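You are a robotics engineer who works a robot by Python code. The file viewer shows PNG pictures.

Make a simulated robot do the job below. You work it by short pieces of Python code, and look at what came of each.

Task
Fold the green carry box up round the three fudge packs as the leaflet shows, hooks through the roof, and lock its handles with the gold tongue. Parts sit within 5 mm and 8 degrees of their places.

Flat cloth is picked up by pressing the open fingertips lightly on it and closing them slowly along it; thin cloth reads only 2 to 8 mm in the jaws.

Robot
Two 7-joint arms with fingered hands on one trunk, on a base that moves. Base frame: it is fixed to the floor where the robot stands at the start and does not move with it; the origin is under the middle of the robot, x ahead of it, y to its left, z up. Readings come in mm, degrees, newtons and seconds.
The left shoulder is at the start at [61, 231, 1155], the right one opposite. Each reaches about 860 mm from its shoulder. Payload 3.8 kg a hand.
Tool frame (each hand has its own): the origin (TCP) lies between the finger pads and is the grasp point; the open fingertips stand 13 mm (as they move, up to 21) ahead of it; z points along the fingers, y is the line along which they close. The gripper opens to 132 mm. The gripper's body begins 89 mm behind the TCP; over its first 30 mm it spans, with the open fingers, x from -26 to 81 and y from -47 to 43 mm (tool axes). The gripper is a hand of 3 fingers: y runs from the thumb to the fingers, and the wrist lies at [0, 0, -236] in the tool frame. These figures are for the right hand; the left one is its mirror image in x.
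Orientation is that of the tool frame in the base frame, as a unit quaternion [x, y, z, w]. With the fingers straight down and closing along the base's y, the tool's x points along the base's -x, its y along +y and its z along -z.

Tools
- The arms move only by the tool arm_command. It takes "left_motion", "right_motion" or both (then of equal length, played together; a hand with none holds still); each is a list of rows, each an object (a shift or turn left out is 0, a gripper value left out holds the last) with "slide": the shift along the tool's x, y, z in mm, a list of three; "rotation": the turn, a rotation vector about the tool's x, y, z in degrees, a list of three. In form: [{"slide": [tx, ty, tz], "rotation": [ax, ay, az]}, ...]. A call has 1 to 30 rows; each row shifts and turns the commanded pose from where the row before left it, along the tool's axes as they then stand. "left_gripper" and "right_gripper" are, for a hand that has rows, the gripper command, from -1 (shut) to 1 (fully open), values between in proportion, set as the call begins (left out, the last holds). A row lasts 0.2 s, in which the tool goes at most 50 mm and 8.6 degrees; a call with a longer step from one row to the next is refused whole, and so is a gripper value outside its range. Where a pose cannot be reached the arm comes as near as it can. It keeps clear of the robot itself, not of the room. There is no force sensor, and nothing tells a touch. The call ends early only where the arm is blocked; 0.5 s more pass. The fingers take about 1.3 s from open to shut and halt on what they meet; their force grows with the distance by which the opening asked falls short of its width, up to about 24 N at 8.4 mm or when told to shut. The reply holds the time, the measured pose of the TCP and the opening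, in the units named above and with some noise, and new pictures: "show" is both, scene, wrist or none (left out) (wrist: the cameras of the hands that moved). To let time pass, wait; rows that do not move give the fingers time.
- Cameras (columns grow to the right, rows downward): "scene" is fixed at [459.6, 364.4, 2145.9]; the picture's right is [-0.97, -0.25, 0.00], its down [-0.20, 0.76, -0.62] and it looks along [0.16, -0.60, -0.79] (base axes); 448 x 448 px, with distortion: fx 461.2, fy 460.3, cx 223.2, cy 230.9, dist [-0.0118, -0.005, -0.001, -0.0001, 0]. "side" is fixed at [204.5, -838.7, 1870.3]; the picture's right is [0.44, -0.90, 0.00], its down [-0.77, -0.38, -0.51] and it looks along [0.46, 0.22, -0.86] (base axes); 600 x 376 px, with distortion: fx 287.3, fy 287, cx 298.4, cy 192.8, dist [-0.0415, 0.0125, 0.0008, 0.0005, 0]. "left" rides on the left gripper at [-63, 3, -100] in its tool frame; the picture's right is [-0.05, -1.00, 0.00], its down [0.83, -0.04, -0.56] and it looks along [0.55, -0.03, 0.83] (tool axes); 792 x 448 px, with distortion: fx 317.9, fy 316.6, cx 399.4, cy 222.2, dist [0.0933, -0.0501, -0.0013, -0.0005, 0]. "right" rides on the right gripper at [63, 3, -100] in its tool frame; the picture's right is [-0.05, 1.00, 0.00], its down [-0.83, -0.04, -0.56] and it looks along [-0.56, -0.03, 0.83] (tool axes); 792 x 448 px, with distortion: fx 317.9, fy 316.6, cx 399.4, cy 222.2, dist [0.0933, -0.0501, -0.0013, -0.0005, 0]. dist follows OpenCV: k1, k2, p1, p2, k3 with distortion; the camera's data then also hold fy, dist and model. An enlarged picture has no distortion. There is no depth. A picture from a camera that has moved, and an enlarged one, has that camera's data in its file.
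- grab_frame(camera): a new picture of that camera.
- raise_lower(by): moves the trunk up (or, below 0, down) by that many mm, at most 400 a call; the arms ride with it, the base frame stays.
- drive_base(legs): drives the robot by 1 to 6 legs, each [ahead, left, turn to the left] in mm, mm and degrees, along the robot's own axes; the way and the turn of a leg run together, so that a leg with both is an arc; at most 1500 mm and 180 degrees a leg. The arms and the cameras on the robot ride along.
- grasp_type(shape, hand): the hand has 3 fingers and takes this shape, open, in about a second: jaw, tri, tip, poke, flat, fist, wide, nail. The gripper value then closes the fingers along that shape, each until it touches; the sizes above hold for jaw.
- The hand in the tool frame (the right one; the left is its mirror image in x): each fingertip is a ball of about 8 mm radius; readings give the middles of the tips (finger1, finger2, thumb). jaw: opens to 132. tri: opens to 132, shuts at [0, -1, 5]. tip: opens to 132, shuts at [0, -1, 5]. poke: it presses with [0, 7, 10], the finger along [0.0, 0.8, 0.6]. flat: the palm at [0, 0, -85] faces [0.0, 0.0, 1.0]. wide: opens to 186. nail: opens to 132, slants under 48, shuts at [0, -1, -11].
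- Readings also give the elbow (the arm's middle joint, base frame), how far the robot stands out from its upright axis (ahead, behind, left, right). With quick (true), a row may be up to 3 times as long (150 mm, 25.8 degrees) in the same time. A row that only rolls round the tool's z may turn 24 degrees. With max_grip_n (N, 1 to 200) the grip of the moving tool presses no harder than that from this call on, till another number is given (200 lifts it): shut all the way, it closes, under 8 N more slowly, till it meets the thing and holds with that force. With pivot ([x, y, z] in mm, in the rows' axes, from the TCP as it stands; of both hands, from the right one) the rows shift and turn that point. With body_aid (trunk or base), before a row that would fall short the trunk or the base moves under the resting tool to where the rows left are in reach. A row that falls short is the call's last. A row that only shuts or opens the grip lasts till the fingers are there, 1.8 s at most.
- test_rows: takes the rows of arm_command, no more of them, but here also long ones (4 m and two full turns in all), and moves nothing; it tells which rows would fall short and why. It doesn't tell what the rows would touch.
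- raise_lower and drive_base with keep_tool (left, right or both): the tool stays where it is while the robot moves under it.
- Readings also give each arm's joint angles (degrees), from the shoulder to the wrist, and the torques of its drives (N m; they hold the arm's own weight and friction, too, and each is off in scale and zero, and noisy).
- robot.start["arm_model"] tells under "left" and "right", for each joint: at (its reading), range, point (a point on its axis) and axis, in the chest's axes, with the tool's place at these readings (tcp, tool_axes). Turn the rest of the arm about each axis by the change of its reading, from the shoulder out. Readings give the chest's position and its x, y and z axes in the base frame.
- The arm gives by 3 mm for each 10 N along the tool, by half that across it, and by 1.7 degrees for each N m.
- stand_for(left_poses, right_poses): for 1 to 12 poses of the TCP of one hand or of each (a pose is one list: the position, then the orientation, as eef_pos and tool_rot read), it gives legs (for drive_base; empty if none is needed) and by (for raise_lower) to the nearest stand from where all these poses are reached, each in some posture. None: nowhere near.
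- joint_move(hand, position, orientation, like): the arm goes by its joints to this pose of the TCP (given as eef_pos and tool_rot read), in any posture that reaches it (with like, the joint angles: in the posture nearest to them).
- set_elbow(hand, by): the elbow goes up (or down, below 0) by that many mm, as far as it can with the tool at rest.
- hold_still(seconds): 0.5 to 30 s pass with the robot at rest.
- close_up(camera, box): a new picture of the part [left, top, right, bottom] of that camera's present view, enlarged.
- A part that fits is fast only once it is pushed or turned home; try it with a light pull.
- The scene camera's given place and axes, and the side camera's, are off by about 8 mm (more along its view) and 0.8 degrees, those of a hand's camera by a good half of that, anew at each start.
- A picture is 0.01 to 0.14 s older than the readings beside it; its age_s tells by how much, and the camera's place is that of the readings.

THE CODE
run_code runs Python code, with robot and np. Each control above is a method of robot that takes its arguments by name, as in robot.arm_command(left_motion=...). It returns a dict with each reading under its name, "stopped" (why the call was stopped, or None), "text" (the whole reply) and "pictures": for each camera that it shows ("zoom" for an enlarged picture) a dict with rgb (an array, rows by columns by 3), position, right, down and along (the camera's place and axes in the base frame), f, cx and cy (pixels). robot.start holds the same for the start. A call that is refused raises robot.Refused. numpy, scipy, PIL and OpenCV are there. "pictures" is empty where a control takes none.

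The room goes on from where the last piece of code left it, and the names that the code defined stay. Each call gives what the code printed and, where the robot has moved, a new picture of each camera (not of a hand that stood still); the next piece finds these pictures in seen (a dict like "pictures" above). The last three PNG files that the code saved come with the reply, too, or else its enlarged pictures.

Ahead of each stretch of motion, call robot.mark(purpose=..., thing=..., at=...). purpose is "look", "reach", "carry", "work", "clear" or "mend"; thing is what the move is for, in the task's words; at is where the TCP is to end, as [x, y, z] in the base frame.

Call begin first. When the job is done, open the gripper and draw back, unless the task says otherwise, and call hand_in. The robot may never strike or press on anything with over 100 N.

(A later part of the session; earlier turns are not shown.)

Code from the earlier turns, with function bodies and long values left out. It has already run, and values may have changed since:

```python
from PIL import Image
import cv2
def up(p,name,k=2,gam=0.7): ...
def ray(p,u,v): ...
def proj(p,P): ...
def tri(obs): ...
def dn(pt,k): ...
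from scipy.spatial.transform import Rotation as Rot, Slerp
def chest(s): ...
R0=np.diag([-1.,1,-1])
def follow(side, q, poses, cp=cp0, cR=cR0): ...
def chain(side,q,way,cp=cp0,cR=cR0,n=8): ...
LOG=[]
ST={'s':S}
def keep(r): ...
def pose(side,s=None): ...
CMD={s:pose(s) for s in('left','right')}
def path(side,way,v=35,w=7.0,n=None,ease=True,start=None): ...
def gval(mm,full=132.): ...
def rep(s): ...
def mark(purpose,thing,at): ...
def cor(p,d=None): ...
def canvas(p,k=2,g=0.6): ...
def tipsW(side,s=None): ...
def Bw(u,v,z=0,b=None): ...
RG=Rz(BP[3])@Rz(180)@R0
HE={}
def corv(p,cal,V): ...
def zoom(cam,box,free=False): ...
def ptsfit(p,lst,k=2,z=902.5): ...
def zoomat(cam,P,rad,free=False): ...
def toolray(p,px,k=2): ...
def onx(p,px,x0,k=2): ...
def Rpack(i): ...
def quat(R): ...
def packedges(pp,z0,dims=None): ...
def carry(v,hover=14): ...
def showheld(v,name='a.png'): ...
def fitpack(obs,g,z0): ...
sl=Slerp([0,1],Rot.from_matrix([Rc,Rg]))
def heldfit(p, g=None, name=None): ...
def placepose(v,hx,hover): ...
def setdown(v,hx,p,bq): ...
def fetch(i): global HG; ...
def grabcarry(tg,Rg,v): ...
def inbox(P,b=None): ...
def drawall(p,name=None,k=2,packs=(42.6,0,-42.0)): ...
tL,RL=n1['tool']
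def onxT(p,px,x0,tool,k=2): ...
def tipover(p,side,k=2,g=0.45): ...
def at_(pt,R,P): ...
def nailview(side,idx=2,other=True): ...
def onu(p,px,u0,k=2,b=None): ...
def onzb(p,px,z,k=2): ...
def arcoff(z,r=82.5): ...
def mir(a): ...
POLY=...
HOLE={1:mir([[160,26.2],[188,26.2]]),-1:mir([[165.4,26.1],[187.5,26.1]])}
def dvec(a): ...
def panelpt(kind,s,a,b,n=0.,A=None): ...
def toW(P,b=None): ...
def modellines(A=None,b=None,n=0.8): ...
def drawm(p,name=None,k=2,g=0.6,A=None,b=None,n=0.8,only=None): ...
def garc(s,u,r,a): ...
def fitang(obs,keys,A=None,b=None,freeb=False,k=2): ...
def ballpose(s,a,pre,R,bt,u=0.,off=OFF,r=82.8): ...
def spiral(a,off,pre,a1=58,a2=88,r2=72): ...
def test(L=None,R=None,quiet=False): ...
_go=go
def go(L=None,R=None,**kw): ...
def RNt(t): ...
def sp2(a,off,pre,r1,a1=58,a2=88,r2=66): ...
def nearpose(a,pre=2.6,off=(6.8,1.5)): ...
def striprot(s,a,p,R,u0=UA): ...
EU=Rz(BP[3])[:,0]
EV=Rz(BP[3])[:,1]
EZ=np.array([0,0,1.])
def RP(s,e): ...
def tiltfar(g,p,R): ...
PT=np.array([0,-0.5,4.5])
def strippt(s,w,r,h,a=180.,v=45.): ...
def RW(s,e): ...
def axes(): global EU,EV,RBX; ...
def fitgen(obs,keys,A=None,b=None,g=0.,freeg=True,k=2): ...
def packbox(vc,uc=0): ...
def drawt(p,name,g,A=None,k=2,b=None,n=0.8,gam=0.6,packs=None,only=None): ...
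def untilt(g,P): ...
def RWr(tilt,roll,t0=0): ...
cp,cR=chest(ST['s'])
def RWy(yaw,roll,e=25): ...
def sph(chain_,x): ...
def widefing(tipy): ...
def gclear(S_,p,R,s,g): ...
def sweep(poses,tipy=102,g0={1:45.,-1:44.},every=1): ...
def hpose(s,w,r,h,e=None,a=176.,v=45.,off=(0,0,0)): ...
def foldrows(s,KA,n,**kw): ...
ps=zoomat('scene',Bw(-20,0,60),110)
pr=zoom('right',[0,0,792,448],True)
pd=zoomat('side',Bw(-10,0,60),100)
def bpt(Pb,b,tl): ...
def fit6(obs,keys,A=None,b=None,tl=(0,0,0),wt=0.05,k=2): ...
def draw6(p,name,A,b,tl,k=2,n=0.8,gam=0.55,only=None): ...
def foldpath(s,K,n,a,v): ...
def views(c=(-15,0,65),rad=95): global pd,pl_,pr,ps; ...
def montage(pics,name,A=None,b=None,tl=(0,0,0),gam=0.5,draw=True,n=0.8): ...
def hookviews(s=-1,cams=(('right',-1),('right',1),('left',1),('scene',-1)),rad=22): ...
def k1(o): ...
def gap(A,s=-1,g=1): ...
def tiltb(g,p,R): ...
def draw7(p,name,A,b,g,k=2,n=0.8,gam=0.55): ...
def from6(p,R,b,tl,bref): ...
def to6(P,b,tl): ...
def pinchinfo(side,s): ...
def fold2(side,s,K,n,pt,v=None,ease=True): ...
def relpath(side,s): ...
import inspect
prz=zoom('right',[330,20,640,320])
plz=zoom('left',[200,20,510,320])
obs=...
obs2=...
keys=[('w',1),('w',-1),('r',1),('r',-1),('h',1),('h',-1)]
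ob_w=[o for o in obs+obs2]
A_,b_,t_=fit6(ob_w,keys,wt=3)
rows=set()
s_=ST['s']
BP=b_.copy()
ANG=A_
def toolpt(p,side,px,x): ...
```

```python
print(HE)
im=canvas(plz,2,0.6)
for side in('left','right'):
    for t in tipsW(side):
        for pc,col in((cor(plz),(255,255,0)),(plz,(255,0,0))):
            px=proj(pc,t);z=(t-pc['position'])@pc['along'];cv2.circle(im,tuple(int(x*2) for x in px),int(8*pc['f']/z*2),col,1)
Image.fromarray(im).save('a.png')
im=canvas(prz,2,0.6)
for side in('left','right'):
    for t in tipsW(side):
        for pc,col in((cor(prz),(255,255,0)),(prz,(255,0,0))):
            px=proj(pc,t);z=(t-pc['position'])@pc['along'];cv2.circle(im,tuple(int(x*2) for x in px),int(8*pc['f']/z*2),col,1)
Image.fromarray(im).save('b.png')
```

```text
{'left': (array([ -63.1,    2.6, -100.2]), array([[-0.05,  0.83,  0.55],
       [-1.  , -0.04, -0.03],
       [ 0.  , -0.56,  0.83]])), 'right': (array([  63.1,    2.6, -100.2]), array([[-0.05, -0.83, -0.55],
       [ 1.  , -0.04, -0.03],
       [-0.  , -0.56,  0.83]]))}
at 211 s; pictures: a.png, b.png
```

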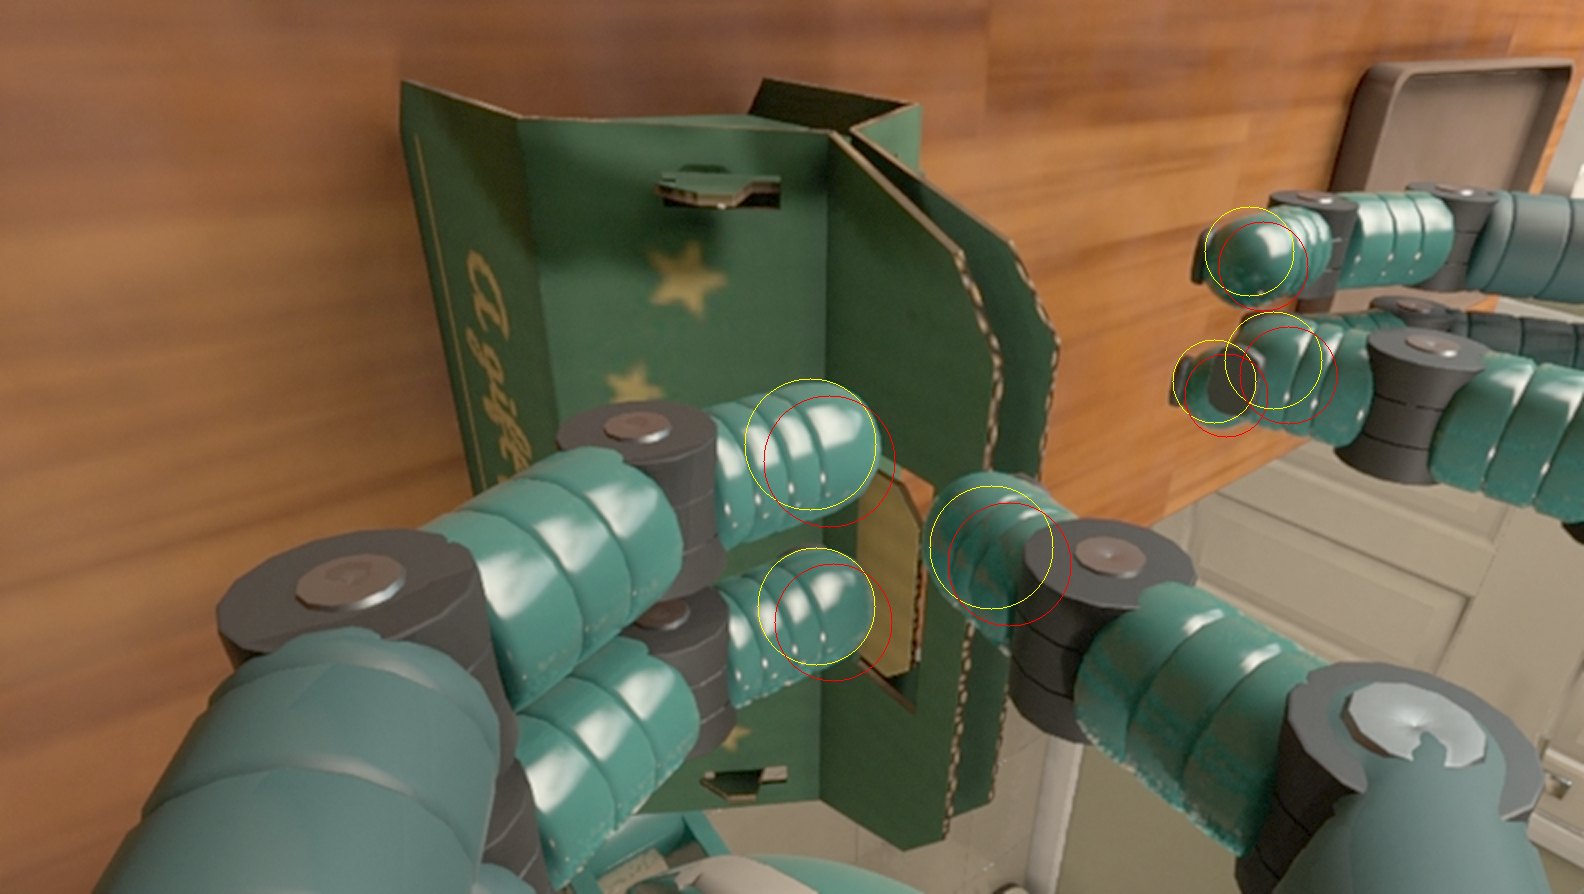

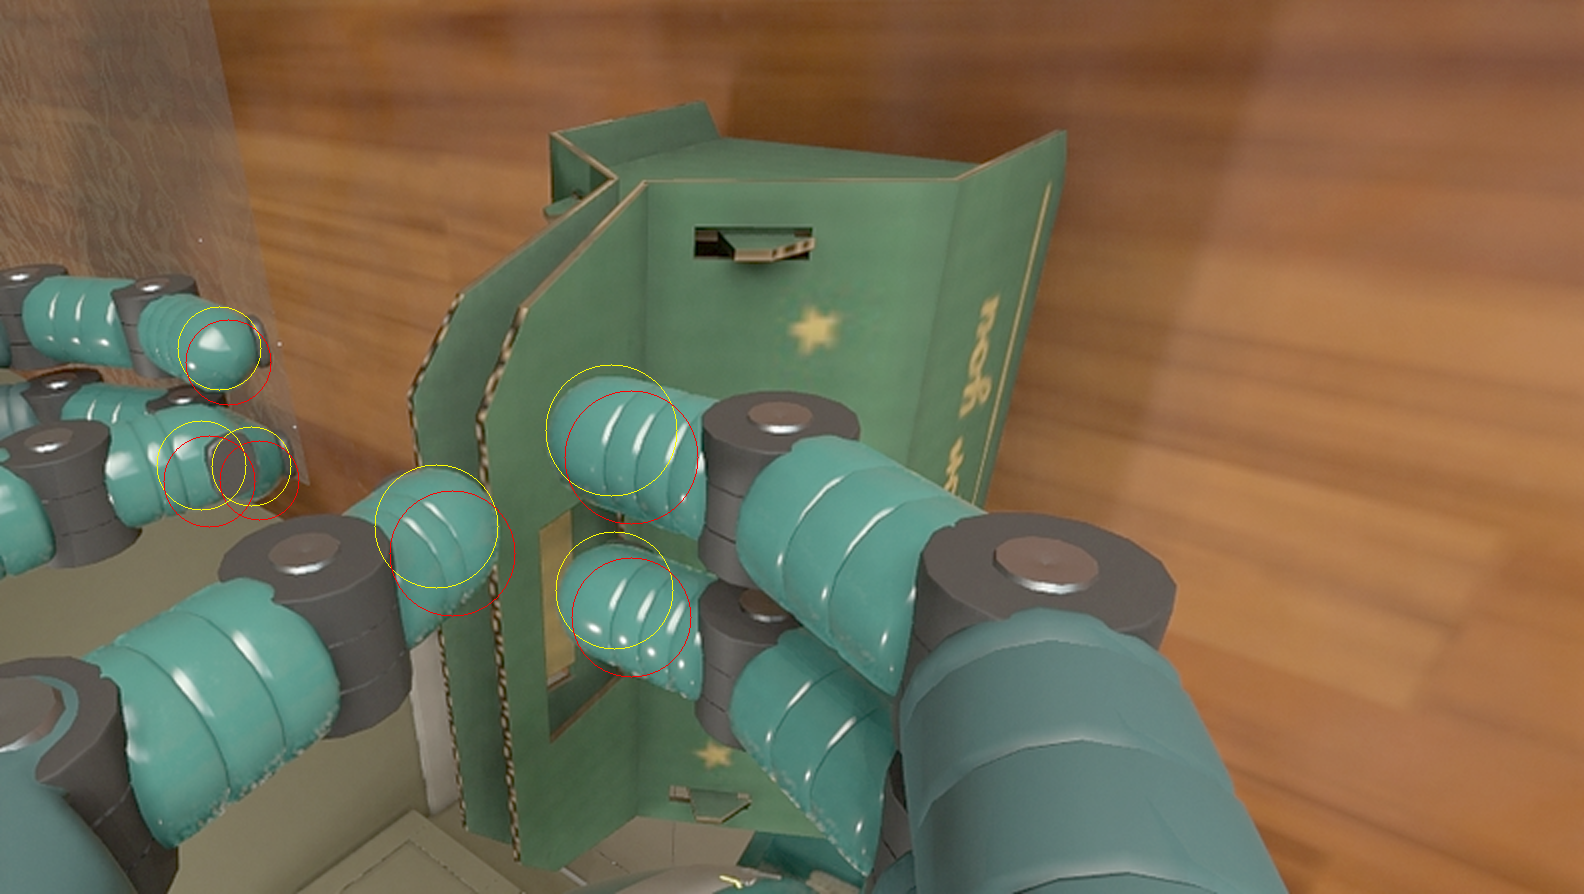

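```python
cl,cr=cor(plz),cor(prz)
for hw in (9,10.5):
    print(hw,'L',[toolpt(cl,'left',px,x) for px,x in(((637,427),-12-hw),((350,582),-12-hw),((1109,555),-hw),((1412,722),-hw))])
    print(hw,'R',[toolpt(cr,'right',px,x) for px,x in(((780,417),12+hw),((1046,563),12+hw),((304,553),hw))])
for sd,nm,a,b in (('left','thumb DIP',(1109,555),(45,443)),('left','f DIP',(637,427),(155,287)),('left','f PIP',(350,582),(15,277)),('right','thumb DIP',(1432,345),(304,553)),('right','f DIP',(1315,199),(780,417)),('right','f PIP',(1452,189),(1046,563))):
    X,e=tri([(cl,*dn(a,2)),(cr,*dn(b,2))]);P,R=pose(sd);print(sd,nm,(R.T@(X-P)).round(1),np.round(e,1))
```

```text
9 L [array([-21. ,  27.1, -11. ]), array([-21. ,  41.3, -40.8]), array([ -9. , -22.5, -12.2]), array([ -9. , -44.6, -38.2])]
9 R [array([ 21. ,  26.1, -15.3]), array([ 21. ,  39.5, -44. ]), array([  9. , -23.2, -16.2])]
10.5 L [array([-22.5,  26.2, -14.3]), array([-22.5,  39.8, -43.1]), array([-10.5, -21.8, -14.7]), array([-10.5, -43.3, -40. ])]
10.5 R [array([ 22.5,  25.2, -18.7]), array([ 22.5,  38.1, -46.3]), array([ 10.5, -22.4, -18.8])]
left thumb DIP [-10.3 -22.  -15. ] [0.4 0.4]
left f DIP [-20.3  27.6  -9.6] [0. 0.]
left f PIP [-21.5  40.4 -42.1] [0.3 0.3]
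right thumb DIP [  8.1 -23.7 -14.7] [0. 0.]
right f DIP [ 18.4  27.2 -10.2] [0.3 0.3]
right f PIP [ 19.2  41.  -41.3] [0.1 0.1]
at 211 s; pictures: none, as the robot has not moved
```

```python
from scipy.spatial import cKDTree
from matplotlib.path import Path as MP
def inpoly(P,poly):
    return np.array([cv2.pointPolygonTest(poly.astype(np.float32).reshape(-1,1,2),(float(x),float(y)),False)>=0 for x,y in P])
FLAT={}
for kind in('gable','wall','roof','handle','tongue'):
    for s in(1,-1):
        if kind=='tongue' and s>0: continue
        o=POLY[kind][0];g=np.stack(np.meshgrid(np.arange(o[:,0].min(),o[:,0].max()+.01,1.5),np.arange(o[:,1].min(),o[:,1].max()+.01,1.5)),-1).reshape(-1,2)
        g=g[inpoly(g,o)]
        ed=[np.linspace(a,b,int(np.linalg.norm(a-b))+2) for a,b in zip(o,np.roll(o,1,0))]
        if kind=='handle':
            g=g[~inpoly(g,HOLE[s])];ed+=[np.linspace(a,b,int(np.linalg.norm(a-b))+2) for a,b in zip(HOLE[s],np.roll(HOLE[s],1,0))]
        FLAT[kind,s]=np.vstack([g]+ed)
def cloud(A,skip=()):
    P=[];N=[]
    for (kind,s),g in FLAT.items():
        if kind in skip: continue
        P.append(panelpt(kind,s,g[:,0],g[:,1],0,A));N+=[f'{kind}{s}']*len(g)
    return np.vstack(P),N
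def handsph(side,g):
    m=1 if side=='right' else -1;t=g/132;S_=[]
    def seg(a,b,ra,rb,nm,n=5):
        for w in np.linspace(0,1,n): S_.append((np.array(a)*(1-w)+np.array(b)*w,ra*(1-w)+rb*w,nm))
    for x in(-12,12):
        b=(x,8+g/2,5);d=(x,24.5+45.5*t,-12-7*min(1,2*t));p=(x,39+19*t,-42-8*min(1,2*t));k=(x,30,-92)
        seg(b,d,8,8.7,'f_dist',8);seg(d,p,9,10.5,'f_mid');seg(p,k,11,13,'f_prox')
    b=(0,-9-g/2,4);d=(0,-21-49*t,-15-4*min(1,2*t));p=(0,-43-15*t,-39-11*min(1,2*t));k=(0,-32,-92)
    seg(b,d,8,8.7,'t_dist',8);seg(d,p,9,10.5,'t_mid');seg(p,k,11,13,'t_prox')
    for z in(-112,-140,-170,-200,-236): seg((0,-20,z),(0,18,z),28 if z>-150 else 36,28 if z>-150 else 36,'palm',3)
    seg((m*63,3,-108),(m*70,3,-125),20,20,'cam',2);seg((m*60,3,-125),(m*30,3,-160),12,12,'cam',3)
    return np.array([s[0] for s in S_]),np.array([s[1] for s in S_]),[s[2] for s in S_]
def sph(side,pr_,g):
    c,r,n=handsph(side,g);return inbox(pr_[0]+c@pr_[1].T),r,n
def clr(side,pr_,g,A=None,skip=(),cl_=None):
    P,N=cl_ or cloud(A or ANG,skip);c,r,n=sph(side,pr_,g);d,i=cKDTree(P).query(c);d=d-r-.8;j=d.argmin();return round(float(d[j]),1),n[j],N[i[j]]
def hh(pl__,gl,pr__,gr):
    a,ra,na=sph('left',pl__,gl);b,rb,nb=sph('right',pr__,gr);D=np.linalg.norm(a[:,None]-b[None],axis=-1)-ra[:,None]-rb[None];i,j=np.unravel_index(D.argmin(),D.shape);return round(float(D[i,j]),1),na[i],nb[j]
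def FB(g): return np.array([0,8+g/2,5.])
def TBg(g): return np.array([0,-9-g/2,4.])
def RG(e): 
    e=np.radians(e);z=np.cos(e)*EV-np.sin(e)*EZ;return np.array([np.cross(EU,z),EU,z]).T
def sl(Ra,Rb,t): return Slerp([0,1],Rot.from_matrix([Ra,Rb]))(t).as_matrix()
R0=CMD['right'][1];RGr=RG(45)
print(inbox(CMD['right'][0]),inbox(CMD['left'][0]))
wayR=[(Bw(44,-10,168),sl(R0,RGr,.3)),(Bw(16,-84,135),sl(R0,RGr,.75)),(Bw(0,-80,78),RGr),at_(PT,RGr,Bw(0,-52,42))]
XR=path('right',wayR,v=30,w=7)
RL=RP(-1,70);GL=36
wayL=[(Bw(-20,45,165),sl(CMD['left'][1],RL,.6)),at_(FB(GL),RL,Bw(-24,45,140))]
XL=path('left',wayL,n=len(XR))
C=cloud(ANG)
for i,(l,r) in enumerate(zip(XL,XR)):
    gr=min(118,6+20*(i+2));gl=min(GL,6+20*(i+2))
    print(i,inbox(r[0]).round(0),clr('right',r,gr,cl_=C),clr('left',l,gl,cl_=C),hh(l,gl,r,gr))
test(XL,XR)
cp,cR=chest(ST['s'])
chain('right',ST['s']['right_joint angles'],[(str(i),*w) for i,w in enumerate(wayR)],cp,cR)
chain('left',ST['s']['left_joint angles'],[('hover',*wayL[1]),('bendL',*at_(TBg(GL),RL,Bw(-24,45,118))),('bendR',*at_(FB(GL),RL,Bw(24,45,118))),('poke',*at_(FB(12),RP(-1,60),Bw(12,0,107))),('press',*at_(TBg(12),RP(-1,92),Bw(12,0,97)))],cp,cR)
```

```text
Traceback (most recent call last):
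  File "code132", line 2, in <module>
    from matplotlib.path import Path as MP
ModuleNotFoundError: No module named 'matplotlib'
at 211 s; pictures: none, as the robot has not moved
```

```python
from scipy.spatial import cKDTree
def inpoly(P,poly):
    return np.array([cv2.pointPolygonTest(poly.astype(np.float32).reshape(-1,1,2),(float(x),float(y)),False)>=0 for x,y in P])
FLAT={}
for kind in('gable','wall','roof','handle','tongue'):
    for s in(1,-1):
        if kind=='tongue' and s>0: continue
        o=np.asarray(POLY[kind][0],float);g=np.stack(np.meshgrid(np.arange(o[:,0].min(),o[:,0].max()+.01,1.5),np.arange(o[:,1].min(),o[:,1].max()+.01,1.5)),-1).reshape(-1,2)
        g=g[inpoly(g,o)]
        ed=[np.linspace(a,b,int(np.linalg.norm(a-b))+2) for a,b in zip(o,np.roll(o,1,0))]
        if kind=='handle':
            g=g[~inpoly(g,HOLE[s])];ed+=[np.linspace(a,b,int(np.linalg.norm(a-b))+2) for a,b in zip(HOLE[s],np.roll(HOLE[s],1,0))]
        FLAT[kind,s]=np.vstack([g]+ed)
def cloud(A,skip=()):
    P=[];N=[]
    for (kind,s),g in FLAT.items():
        if kind in skip: continue
        P.append(panelpt(kind,s,g[:,0],g[:,1],0,A));N+=[f'{kind}{s}']*len(g)
    return np.vstack(P),N
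def handsph(side,g):
    m=1 if side=='right' else -1;t=g/132;S_=[]
    def seg(a,b,ra,rb,nm,n=5):
        for w in np.linspace(0,1,n): S_.append((np.array(a)*(1-w)+np.array(b)*w,ra*(1-w)+rb*w,nm))
    for x in(-12,12):
        b=(x,8+g/2,5);d=(x,24.5+45.5*t,-12-7*min(1,2*t));p=(x,39+19*t,-42-8*min(1,2*t));k=(x,30,-92)
        seg(b,d,8,8.5,'f_dist',12);seg(d,p,9,10.5,'f_mid');seg(p,k,11,13,'f_prox')
    b=(0,-9-g/2,4);d=(0,-21-49*t,-15-4*min(1,2*t));p=(0,-43-15*t,-39-11*min(1,2*t));k=(0,-32,-92)
    seg(b,d,8,8.5,'t_dist',12);seg(d,p,9,10.5,'t_mid');seg(p,k,11,13,'t_prox')
    for z in(-112,-140,-170,-200,-236): seg((0,-20,z),(0,18,z),28 if z>-150 else 36,28 if z>-150 else 36,'palm',3)
    seg((m*63,3,-108),(m*70,3,-125),20,20,'cam',2);seg((m*60,3,-125),(m*30,3,-160),12,12,'cam',3)
    return np.array([s[0] for s in S_]),np.array([s[1] for s in S_]),[s[2] for s in S_]
def sph(side,pr_,g):
    c,r,n=handsph(side,g);return inbox(pr_[0]+c@pr_[1].T),r,n
def clr(side,pr_,g,A=None,skip=(),cl_=None):
    P,N=cl_ or cloud(A or ANG,skip);c,r,n=sph(side,pr_,g);d,i=cKDTree(P).query(c);d=d-r-.8;j=d.argmin();return round(float(d[j]),1),n[j],N[i[j]]
def hh(pl__,gl,pr__,gr):
    a,ra,na=sph('left',pl__,gl);b,rb,nb=sph('right',pr__,gr);D=np.linalg.norm(a[:,None]-b[None],axis=-1)-ra[:,None]-rb[None];i,j=np.unravel_index(D.argmin(),D.shape);return round(float(D[i,j]),1),na[i],nb[j]
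def FB(g): return np.array([0,8+g/2,5.])
def TBg(g): return np.array([0,-9-g/2,4.])
def RGe(e): 
    e=np.radians(e);z=np.cos(e)*EV-np.sin(e)*EZ;return np.array([np.cross(EU,z),EU,z]).T
def sl_(Ra,Rb,t): return Slerp([0,1],Rot.from_matrix([Ra,Rb]))(t).as_matrix()
R0=CMD['right'][1];RGr=RGe(45)
print(inbox(CMD['right'][0]),inbox(CMD['left'][0]))
wayR=[(Bw(44,-10,168),sl_(R0,RGr,.3)),(Bw(16,-84,135),sl_(R0,RGr,.75)),(Bw(0,-80,78),RGr),at_(PT,RGr,Bw(0,-52,42))]
XR=path('right',wayR,v=30,w=7)
RL=RP(-1,70);GL=36
wayL=[(Bw(-20,45,165),sl_(CMD['left'][1],RL,.6)),at_(FB(GL),RL,Bw(-24,45,140))]
XL=path('left',wayL,n=len(XR))
C=cloud(ANG)
for i,(l,r) in enumerate(zip(XL,XR)):
    gr=min(118,6+20*(i+2));gl=min(GL,6+20*(i+2))
    print(i,inbox(r[0]).round(0),clr('right',r,gr,cl_=C),clr('left',l,gl,cl_=C),hh(l,gl,r,gr))
test(XL,XR)
cp,cR=chest(ST['s'])
chain('right',ST['s']['right_joint angles'],[(str(i),*w) for i,w in enumerate(wayR)],cp,cR)
chain('left',ST['s']['left_joint angles'],[('hover',*wayL[1]),('bendL',*at_(TBg(GL),RL,Bw(-24,45,118))),('bendR',*at_(FB(GL),RL,Bw(24,45,118))),('poke',*at_(FB(12),RP(-1,60),Bw(12,0,107))),('press',*at_(TBg(12),RP(-1,92),Bw(12,0,97)))],cp,cR)
```

```text
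[ 38.96  52.12 154.89] [-46.94  43.28 154.89]
0 [ 41.  44. 158.] (36.1, 't_dist', 'handle1') (32.8, 't_dist', 'handle-1') (21.8, 't_dist', 't_dist')
1 [ 43.  27. 163.] (45.6, 't_dist', 'handle1') (33.4, 't_dist', 'handle-1') (19.9, 't_dist', 't_dist')
2 [ 44.   6. 167.] (51.7, 't_dist', 'handle-1') (33.9, 't_dist', 'handle-1') (29.9, 't_dist', 't_dist')
3 [ 44. -14. 168.] (53.7, 't_dist', 'handle-1') (34.2, 't_dist', 'handle-1') (45.5, 't_mid', 't_dist')
4 [ 40. -34. 165.] (50.6, 't_dist', 'handle-1') (34.1, 'f_dist', 'handle-1') (67.9, 't_mid', 't_dist')
5 [ 33. -56. 158.] (43.3, 't_dist', 'handle-1') (31.4, 'f_dist', 'handle-1') (82.7, 'f_dist', 't_dist')
6 [ 25. -73. 149.] (43.2, 't_dist', 'handle-1') (28.6, 'f_dist', 'handle-1') (94.3, 'f_dist', 't_dist')
7 [ 17. -83. 137.] (45.7, 't_dist', 'handle-1') (25.7, 'f_dist', 'handle-1') (102.4, 'f_mid', 't_dist')
8 [ 10. -85. 120.] (42.1, 'f_dist', 'roof1') (22.4, 'f_dist', 'handle-1') (106.6, 'f_dist', 't_dist')
9 [  2. -83.  93.] (22.4, 'f_dist', 'roof1') (18.5, 'f_dist', 'handle-1') (114.6, 'f_dist', 't_dist')
10 [ -1. -76.  69.] (12.3, 'f_dist', 'wall1') (14.1, 'f_dist', 'handle-1') (121.5, 'f_dist', 't_dist')
11 [ -0. -63.  53.] (10.7, 'f_mid', 'wall1') (10.7, 'f_dist', 'handle-1') (106.6, 'f_dist', 'cam')
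12 [  1. -55.  45.] (7.5, 't_mid', 'roof-1') (9.0, 'f_dist', 'handle-1') (97.8, 'f_dist', 'cam')
right hand would fall short: row 6, 7, 8, 9, 10, 11 (row 6: joint 4 at its end (1 is at the shoulder); short by 12.0 mm and 3.0 degrees; another posture of the arm reaches the last pose; with body_aid the robot looks for a place from which the rows are in reach)
left fingertips at the last pose, as now bent (base frame): [[675.0, -249.0, 1047.0], [653.0, -240.0, 1047.0], [657.0, -264.0, 1056.0]]
right fingertips at the last pose, as now bent (base frame): [[575.0, -236.0, 953.0], [559.0, -230.0, 936.0], [575.0, -211.0, 945.0]]
right 0 [133.  85. -88. 135. -72.  51.  -6.] err 0.0 marg 9.0 elbow [ 335. -620. 1282.]
right 1 [111.  38. -51. 144. -98. 115.  39.] err 24.0 marg 0.0 elbow [ 532. -475. 1184.]
right 2 [ 123.   26.  -80.  144. -108.  115.   57.] err 23.9 marg 0.0 elbow [ 550. -390. 1218.]
right 3 [ 128.   28.  -94.  144. -116.  102.   59.] err 5.6 marg 0.0 elbow [ 541. -396. 1246.]
left hover [137.  50. -96.  97. -51.  63. -28.] err 0.0 marg 33.0 elbow [ 639.  116. 1308.]
left bendL [129.  57. -94. 103. -57.  62. -29.] err 0.0 marg 41.0 elbow [ 650.  160. 1276.]
left bendR [131.  42. -89.  93. -58.  64. -21.] err 0.0 marg 39.0 elbow [ 651.   75. 1280.]
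left poke [125.  54. -85. 112. -63.  53. -17.] err 0.0 marg 32.0 elbow [ 660.  149. 1257.]
left press [135.  38. -92.  99. -64.  79. -10.] err 0.0 marg 35.0 elbow [ 640.   49. 1294.]
at 211 s; pictures: scene, side
```

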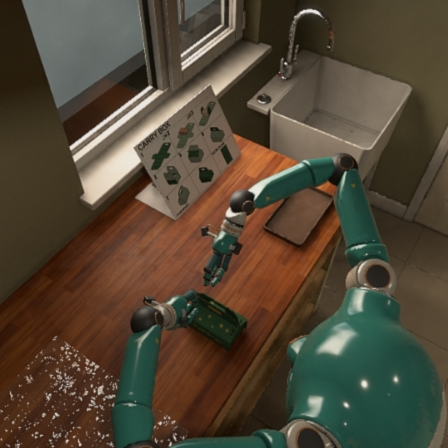

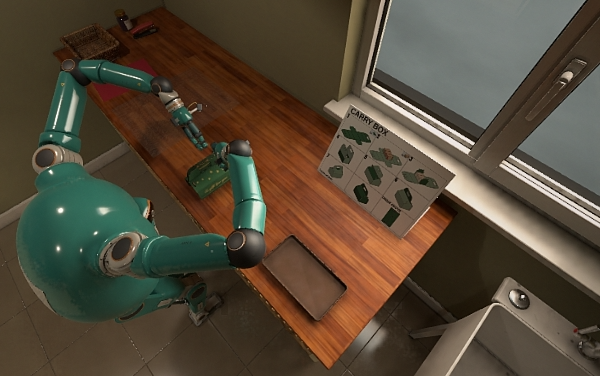

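```python
def RFe(e): 
    e=np.radians(e);z=-np.cos(e)*EV-np.sin(e)*EZ;return np.array([np.cross(EU,z),EU,z]).T
for e in (45,55):
    RGr=RFe(e)
    wayR=[(Bw(42,90,150),sl_(R0,RGr,.3)),(Bw(16,108,118),sl_(R0,RGr,.75)),(Bw(0,84,76),RGr),at_(PT,RGr,Bw(0,58,42))]
    XR=path('right',wayR,v=30,w=7)
    XL=path('left',wayL,n=len(XR))
    for i,(l,r) in enumerate(zip(XL,XR)):
        gr=min(118,6+20*(i+2));gl=min(GL,6+20*(i+2))
        print(i,inbox(r[0]).round(0),clr('right',r,gr,cl_=C),clr('left',l,gl,cl_=C),hh(l,gl,r,gr))
    test(XL,XR)
    chain('right',ST['s']['right_joint angles'],[(str(i),*w) for i,w in enumerate(wayR)],cp,cR)
    for nm,w,g in [('bendL',at_(TBg(GL),RL,Bw(-24,45,118)),GL),('bendR',at_(FB(GL),RL,Bw(24,45,118)),GL),('poke',at_(FB(12),RP(-1,60),Bw(12,0,107)),12),('press',at_(TBg(12),RP(-1,92),Bw(12,0,97)),12)]:
        print(nm,hh(w,g,wayR[-1],86))
    c,r,n=sph('right',wayR[-1],86);print('lowest',(c[:,2]-r).min(),[c[i].round(0) for i in range(len(n)) if n[i]=='cam'],clr('right',wayR[-1],86,dict(ANG,w={1:90,-1:90},r={1:146,-1:146})))
```

```text
0 [ 40.  58. 155.] (33.3, 't_dist', 'handle1') (32.8, 't_dist', 'handle-1') (23.5, 't_dist', 't_dist')
1 [ 42.  69. 154.] (39.8, 't_dist', 'handle1') (33.4, 't_dist', 'handle-1') (21.1, 't_dist', 't_dist')
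2 [ 43.  82. 152.] (46.6, 't_dist', 'handle-1') (33.9, 't_dist', 'handle-1') (25.2, 't_dist', 't_dist')
3 [ 41.  91. 150.] (52.1, 't_dist', 'handle-1') (34.2, 't_dist', 'handle-1') (32.7, 't_dist', 't_dist')
4 [ 37.  98. 145.] (55.2, 't_dist', 'handle-1') (34.1, 'f_dist', 'handle-1') (41.2, 'f_dist', 't_dist')
5 [ 31. 104. 139.] (54.0, 't_dist', 'handle-1') (31.4, 'f_dist', 'handle-1') (37.6, 'f_dist', 't_dist')
6 [ 24. 108. 130.] (53.6, 't_dist', 'handle-1') (28.6, 'f_dist', 'handle-1') (37.5, 'f_dist', 't_dist')
7 [ 17. 108. 120.] (52.1, 'f_dist', 'roof1') (25.7, 'f_dist', 'handle-1') (40.7, 'f_dist', 't_dist')
8 [ 11. 104. 108.] (41.7, 'f_dist', 'roof1') (22.4, 'f_dist', 'handle-1') (45.8, 'f_dist', 't_dist')
9 [ 3. 92. 89.] (24.8, 'f_dist', 'roof1') (18.5, 'f_dist', 'handle-1') (51.6, 'f_dist', 't_mid')
10 [-1. 80. 70.] (13.1, 'f_dist', 'wall1') (14.1, 'f_dist', 'handle-1') (56.5, 'f_dist', 't_prox')
11 [-0. 68. 53.] (11.7, 'f_dist', 'roof1') (10.7, 'f_dist', 'handle-1') (54.0, 'f_dist', 't_prox')
12 [ 0. 61. 45.] (7.9, 't_mid', 'roof-1') (9.0, 'f_dist', 'handle-1') (48.9, 'f_dist', 'palm')
every row is in reach
right 0 [121.  66. -89.  89. -40.  73. -43.] err 0.0 marg 42.0 elbow [ 434. -580. 1247.]
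right 1 [122.  37. -99.  49. -34. 105. -48.] err 0.0 marg 10.0 elbow [ 534. -452. 1221.]
right 2 [ 125.   17. -139.   31.   -2.  115.  -59.] err 1.9 marg 0.0 elbow [ 558. -355. 1194.]
right 3 [ 122.   25. -119.   45.  -20.  106.  -51.] err 0.0 marg 9.0 elbow [ 554. -395. 1194.]
bendL (28.3, 'f_dist', 't_mid')
bendR (30.0, 'f_dist', 'f_prox')
poke (61.9, 'f_dist', 'f_dist')
press (62.6, 't_dist', 'f_dist')
lowest 25.161165235168134 [array([  3., 182.,  77.]), array([  3., 199.,  84.]), array([  3., 192.,  91.]), array([  3., 194., 114.]), array([  3., 196., 137.])] (0.4, 't_mid', 'wall-1')
0 [ 40.  58. 155.] (33.3, 't_dist', 'handle1') (32.8, 't_dist', 'handle-1') (23.6, 't_dist', 't_dist')
1 [ 43.  71. 154.] (39.9, 't_dist', 'handle1') (33.5, 't_dist', 'handle-1') (21.8, 't_dist', 't_dist')
2 [ 43.  85. 152.] (46.6, 't_dist', 'handle-1') (34.0, 't_dist', 'handle-1') (26.7, 't_dist', 't_dist')
3 [ 40.  94. 148.] (51.6, 't_dist', 'handle-1') (34.2, 't_dist', 'handle-1') (35.1, 't_dist', 't_dist')
4 [ 34. 101. 142.] (54.1, 't_dist', 'handle-1') (33.0, 'f_dist', 'handle-1') (38.4, 'f_dist', 't_dist')
5 [ 27. 107. 134.] (53.1, 't_dist', 'handle-1') (30.0, 'f_dist', 'handle-1') (36.3, 'f_dist', 't_dist')
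6 [ 19. 109. 124.] (53.4, 't_dist', 'handle-1') (26.9, 'f_dist', 'handle-1') (38.9, 'f_dist', 't_dist')
7 [ 12. 105. 110.] (45.7, 'f_dist', 'roof1') (23.5, 'f_dist', 'handle-1') (43.8, 'f_dist', 't_dist')
8 [ 4. 93. 90.] (27.5, 'f_dist', 'roof1') (19.3, 'f_dist', 'handle-1') (40.4, 'cam', 'palm')
9 [-1. 80. 69.] (13.7, 'f_dist', 'roof1') (14.6, 'f_dist', 'handle-1') (33.6, 'cam', 'palm')
10 [-0. 67. 53.] (11.5, 'f_dist', 'wall1') (10.8, 'f_dist', 'handle-1') (30.3, 'cam', 'palm')
11 [ 0. 61. 46.] (8.8, 't_mid', 'wall-1') (9.0, 'f_dist', 'handle-1') (27.5, 'cam', 'palm')
every row is in reach
right 0 [122.  68. -89.  92. -42.  70. -42.] err 0.0 marg 45.0 elbow [ 427. -584. 1251.]
right 1 [124.  42. -96.  60. -39.  96. -43.] err 0.0 marg 19.0 elbow [ 519. -476. 1237.]
right 2 [ 124.   30. -107.   50.  -34.  104.  -45.] err 0.0 marg 11.0 elbow [ 546. -415. 1216.]
right 3 [ 124.   33. -109.   61.  -33.   95.  -42.] err 0.0 marg 20.0 elbow [ 541. -431. 1219.]
bendL (21.5, 'f_dist', 't_mid')
bendR (13.2, 'cam', 'palm')
poke (43.6, 'cam', 'palm')
press (41.4, 'cam', 'palm')
lowest 26.70750674164298 [array([  3., 174.,  98.]), array([  3., 190., 108.]), array([  3., 181., 114.]), array([  3., 179., 137.]), array([  3., 177., 160.])] (0.4, 't_mid', 'wall-1')
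at 211 s; pictures: scene, side
```

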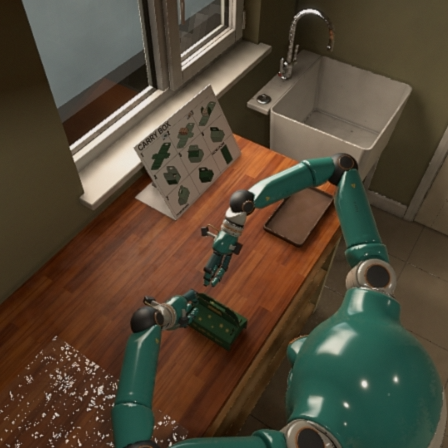

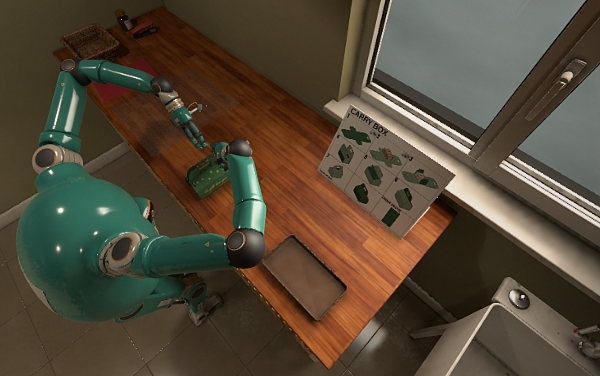

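```python
RGr=RFe(49)
wayR=[(Bw(41,82,148),sl_(R0,RGr,.33)),(Bw(15,94,116),sl_(R0,RGr,.78)),(Bw(0,78,72),RGr),at_(PT,RGr,Bw(0,58,42))]
XR=path('right',wayR,v=28,w=7)
wayL=[(Bw(-34,18,164),sl_(CMD['left'][1],RL,.5)),at_(FB(GL),RL,Bw(-25,0,140))]
XL=path('left',wayL,n=len(XR))
mn=[]
for i,(l,r) in enumerate(zip(XL,XR)):
    gr=min(116,6+20*(i+2));gl=min(GL,6+20*(i+2))
    mn.append((clr('right',r,gr,cl_=C)[0],clr('left',l,gl,cl_=C)[0],hh(l,gl,r,gr)[0]))
print(mn)
mn=np.array(mn)
if mn.min()>4:
    mark('reach','green carry box',wayR[-1][0])
    r=go(XL,XR,gl=gval(GL),gr=gval(116))
    views((0,0,85),95);montage([ps,pd,pr,pl_],'a.png',A=ANG,gam=0.6,n=0)
    print(inbox(tipsW('left')).round(1),inbox(tipsW('right')).round(1))
```

```text
[(33.0, 33.0, 24.2), (38.0, 33.8, 23.6), (41.3, 34.3, 30.3), (44.3, 34.3, 40.8), (45.5, 33.8, 51.2), (43.8, 32.9, 52.3), (43.2, 31.5, 55.7), (42.3, 30.1, 60.9), (25.2, 25.5, 70.1), (11.9, 18.5, 82.5), (10.6, 12.8, 82.3), (7.5, 10.0, 81.7)]
left t 214.4 T [ 129.3   54.  1055.7] err [ 0.4  0.9 -0.6] roterr [-0.1 -0.   0.3] w 35.8 tips [[-12.1, 26.4, 5.0], [11.9, 25.9, 4.8], [-0.3, -26.9, 3.9]]
   q [142.3, 53.5, -98.8, 107.2, -49.6, 58.5, -23.0] tau [11.64, 4.12, 4.7, -3.89, 0.17, -0.6, -0.07] chest [254.5, -106.3, 1125.6]
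right t 214.4 T [190.9  48.2 949. ] err [ 1.2 -0.7  0.9] roterr [ 0.2 -0.1 -0. ] w 115.0 tips [[11.5, 65.7, 5.0], [-12.1, 66.0, 5.3], [-0.6, -67.0, 4.3]]
   q [117.7, 29.9, -100.6, 51.5, -36.1, 105.2, -41.9] tau [18.54, 4.65, 4.32, -2.16, 0.38, 0.35, 0.0] chest [254.5, -106.3, 1125.6]
[[-26.3  12.3 139.2]
 [-25.8 -11.7 139.6]
 [ 23.4   0.8 158.6]] [[ 66.9  67.5  34.8]
 [ 67.2  49.5  50.1]
 [-65.8  58.9  43.6]]
at 214 s; pictures: scene, right, left, side, t.png, a.png
```

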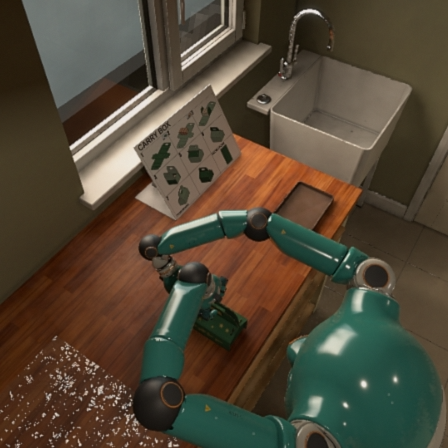

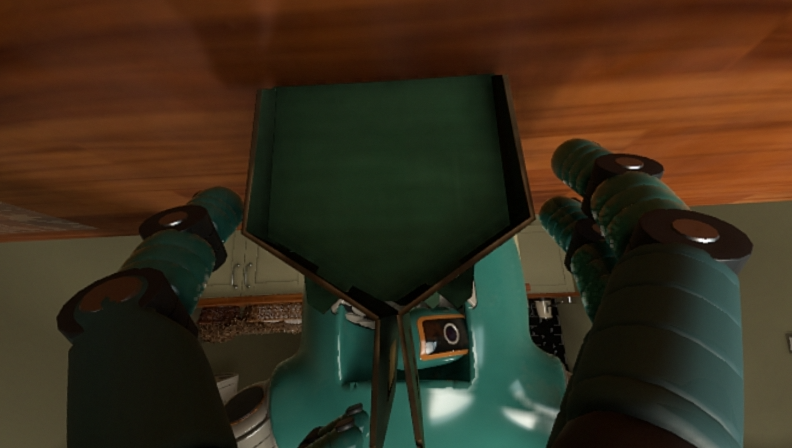

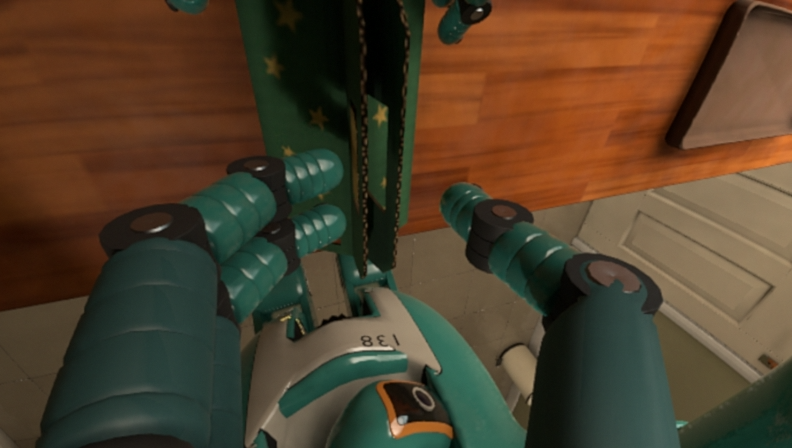

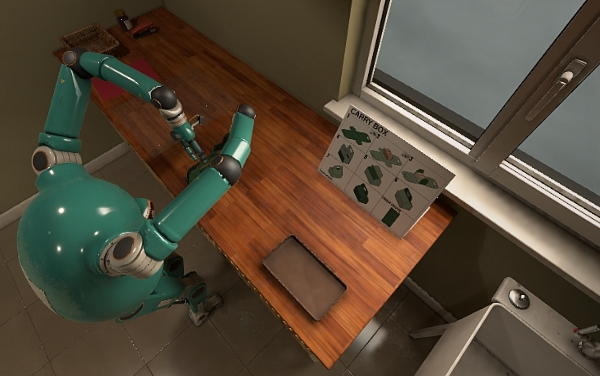

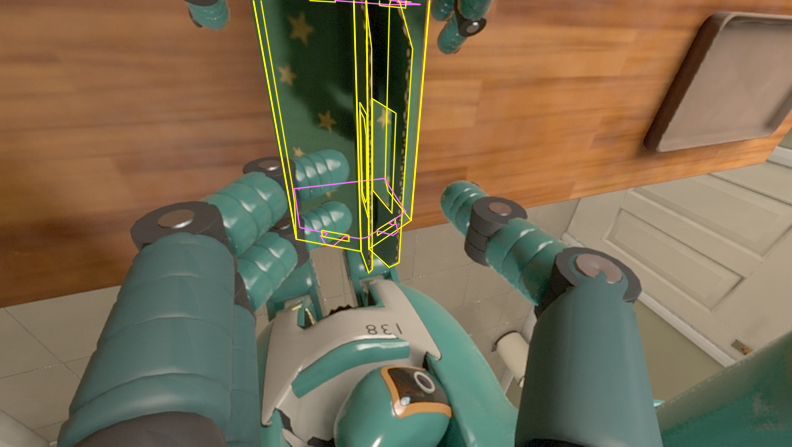

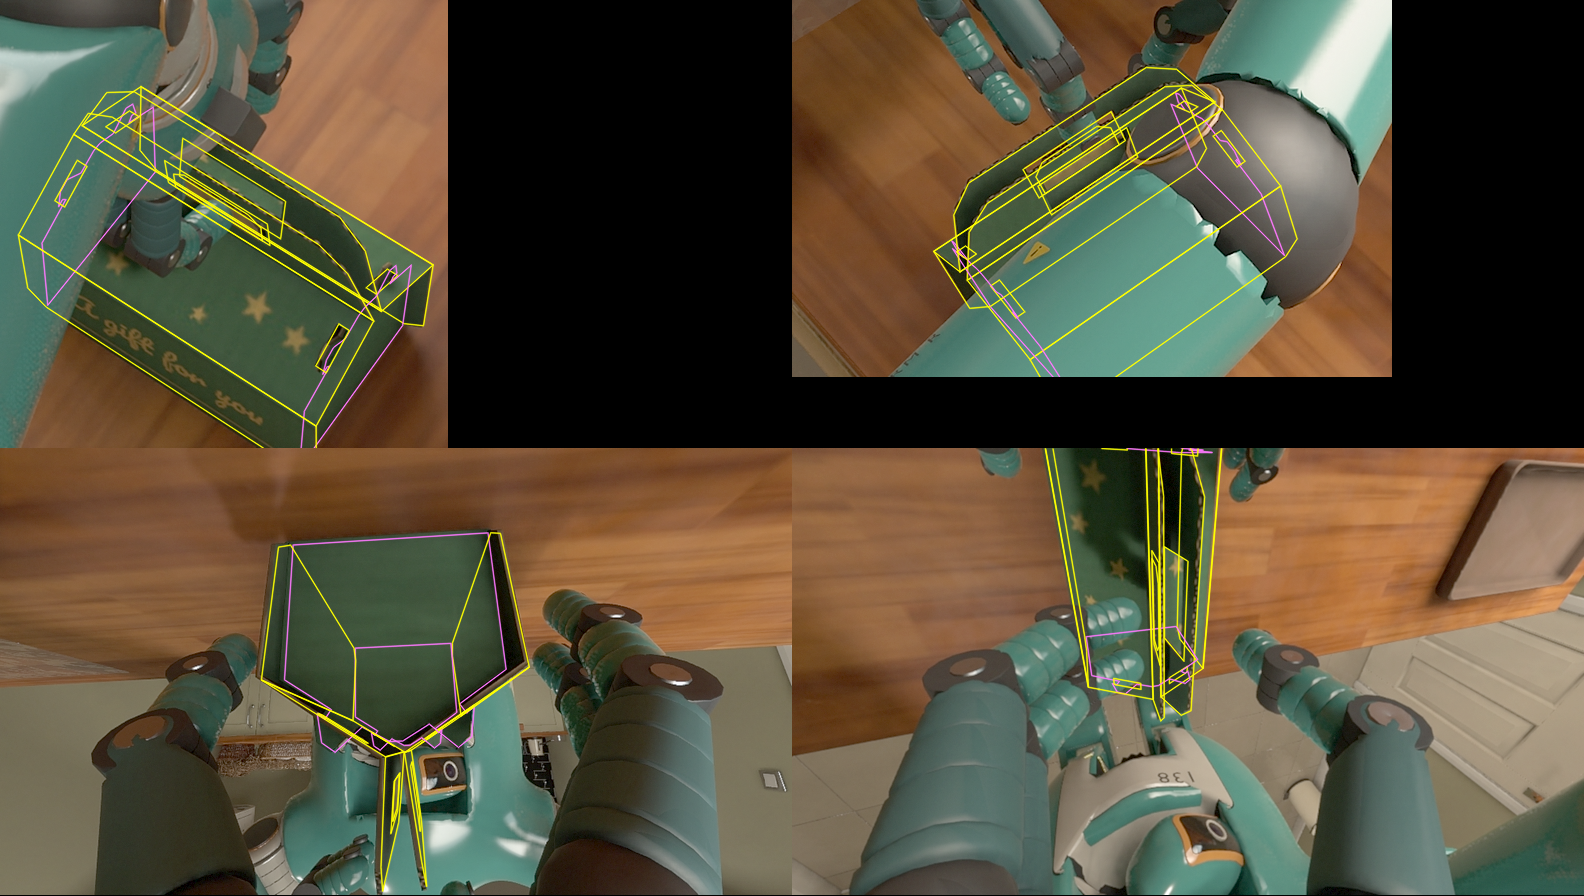

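```python
pe0=zoom('right',[200,50,600,448])
mark('work','green carry box',CMD['right'][0])
r=go(R=[CMD['right']]*3,gr=gval(74),max_grip_n=14)
r=go(R=[CMD['right']]*3) if abs(r['right_gripper_width']-86)>5 else r
print(inbox(tipsW('right')).round(1))
def endview(box=(190,60,610,448)):
    global pe
    pe=zoom('right',list(box));return pe
pe=zoom('right',[200,50,600,448])
montage([pe0,pe],'a.png',draw=False,gam=0.45)
pe2=zoom('right',[260,270,575,448]);up(pe2,'b.png',2,0.45)
```

```text
right t 216.0 T [191.   48.  948.7] err [ 1.2 -0.9  0.6] roterr [-0.   0.1  0.3] w 80.3 tips [[12.1, 47.1, 5.2], [-11.9, 47.2, 5.0], [-0.3, -53.1, 3.7]]
   q [117.7, 29.8, -100.7, 51.4, -36.2, 105.3, -41.9] tau [19.67, 4.19, 4.35, -2.38, 0.61, 0.33, 0.01] chest [254.6, -106.4, 1125.6]
right t 216.7 T [191.   48.  948.7] err [ 1.2 -0.9  0.6] roterr [-0.1  0.1  0.2] w 80.3 tips [[12.1, 47.1, 5.2], [-11.9, 47.2, 5.0], [-0.3, -53.1, 3.7]]
   q [117.7, 29.8, -100.7, 51.5, -36.2, 105.3, -41.9] tau [19.23, 5.14, 4.8, -1.94, 0.72, 0.24, 0.02] chest [254.6, -106.4, 1125.6]
[[ 48.5  68.   34.2]
 [ 48.6  50.1  50.1]
 [-51.7  59.4  43.4]]
at 217 s; pictures: scene, right, side, a.png, b.png
```

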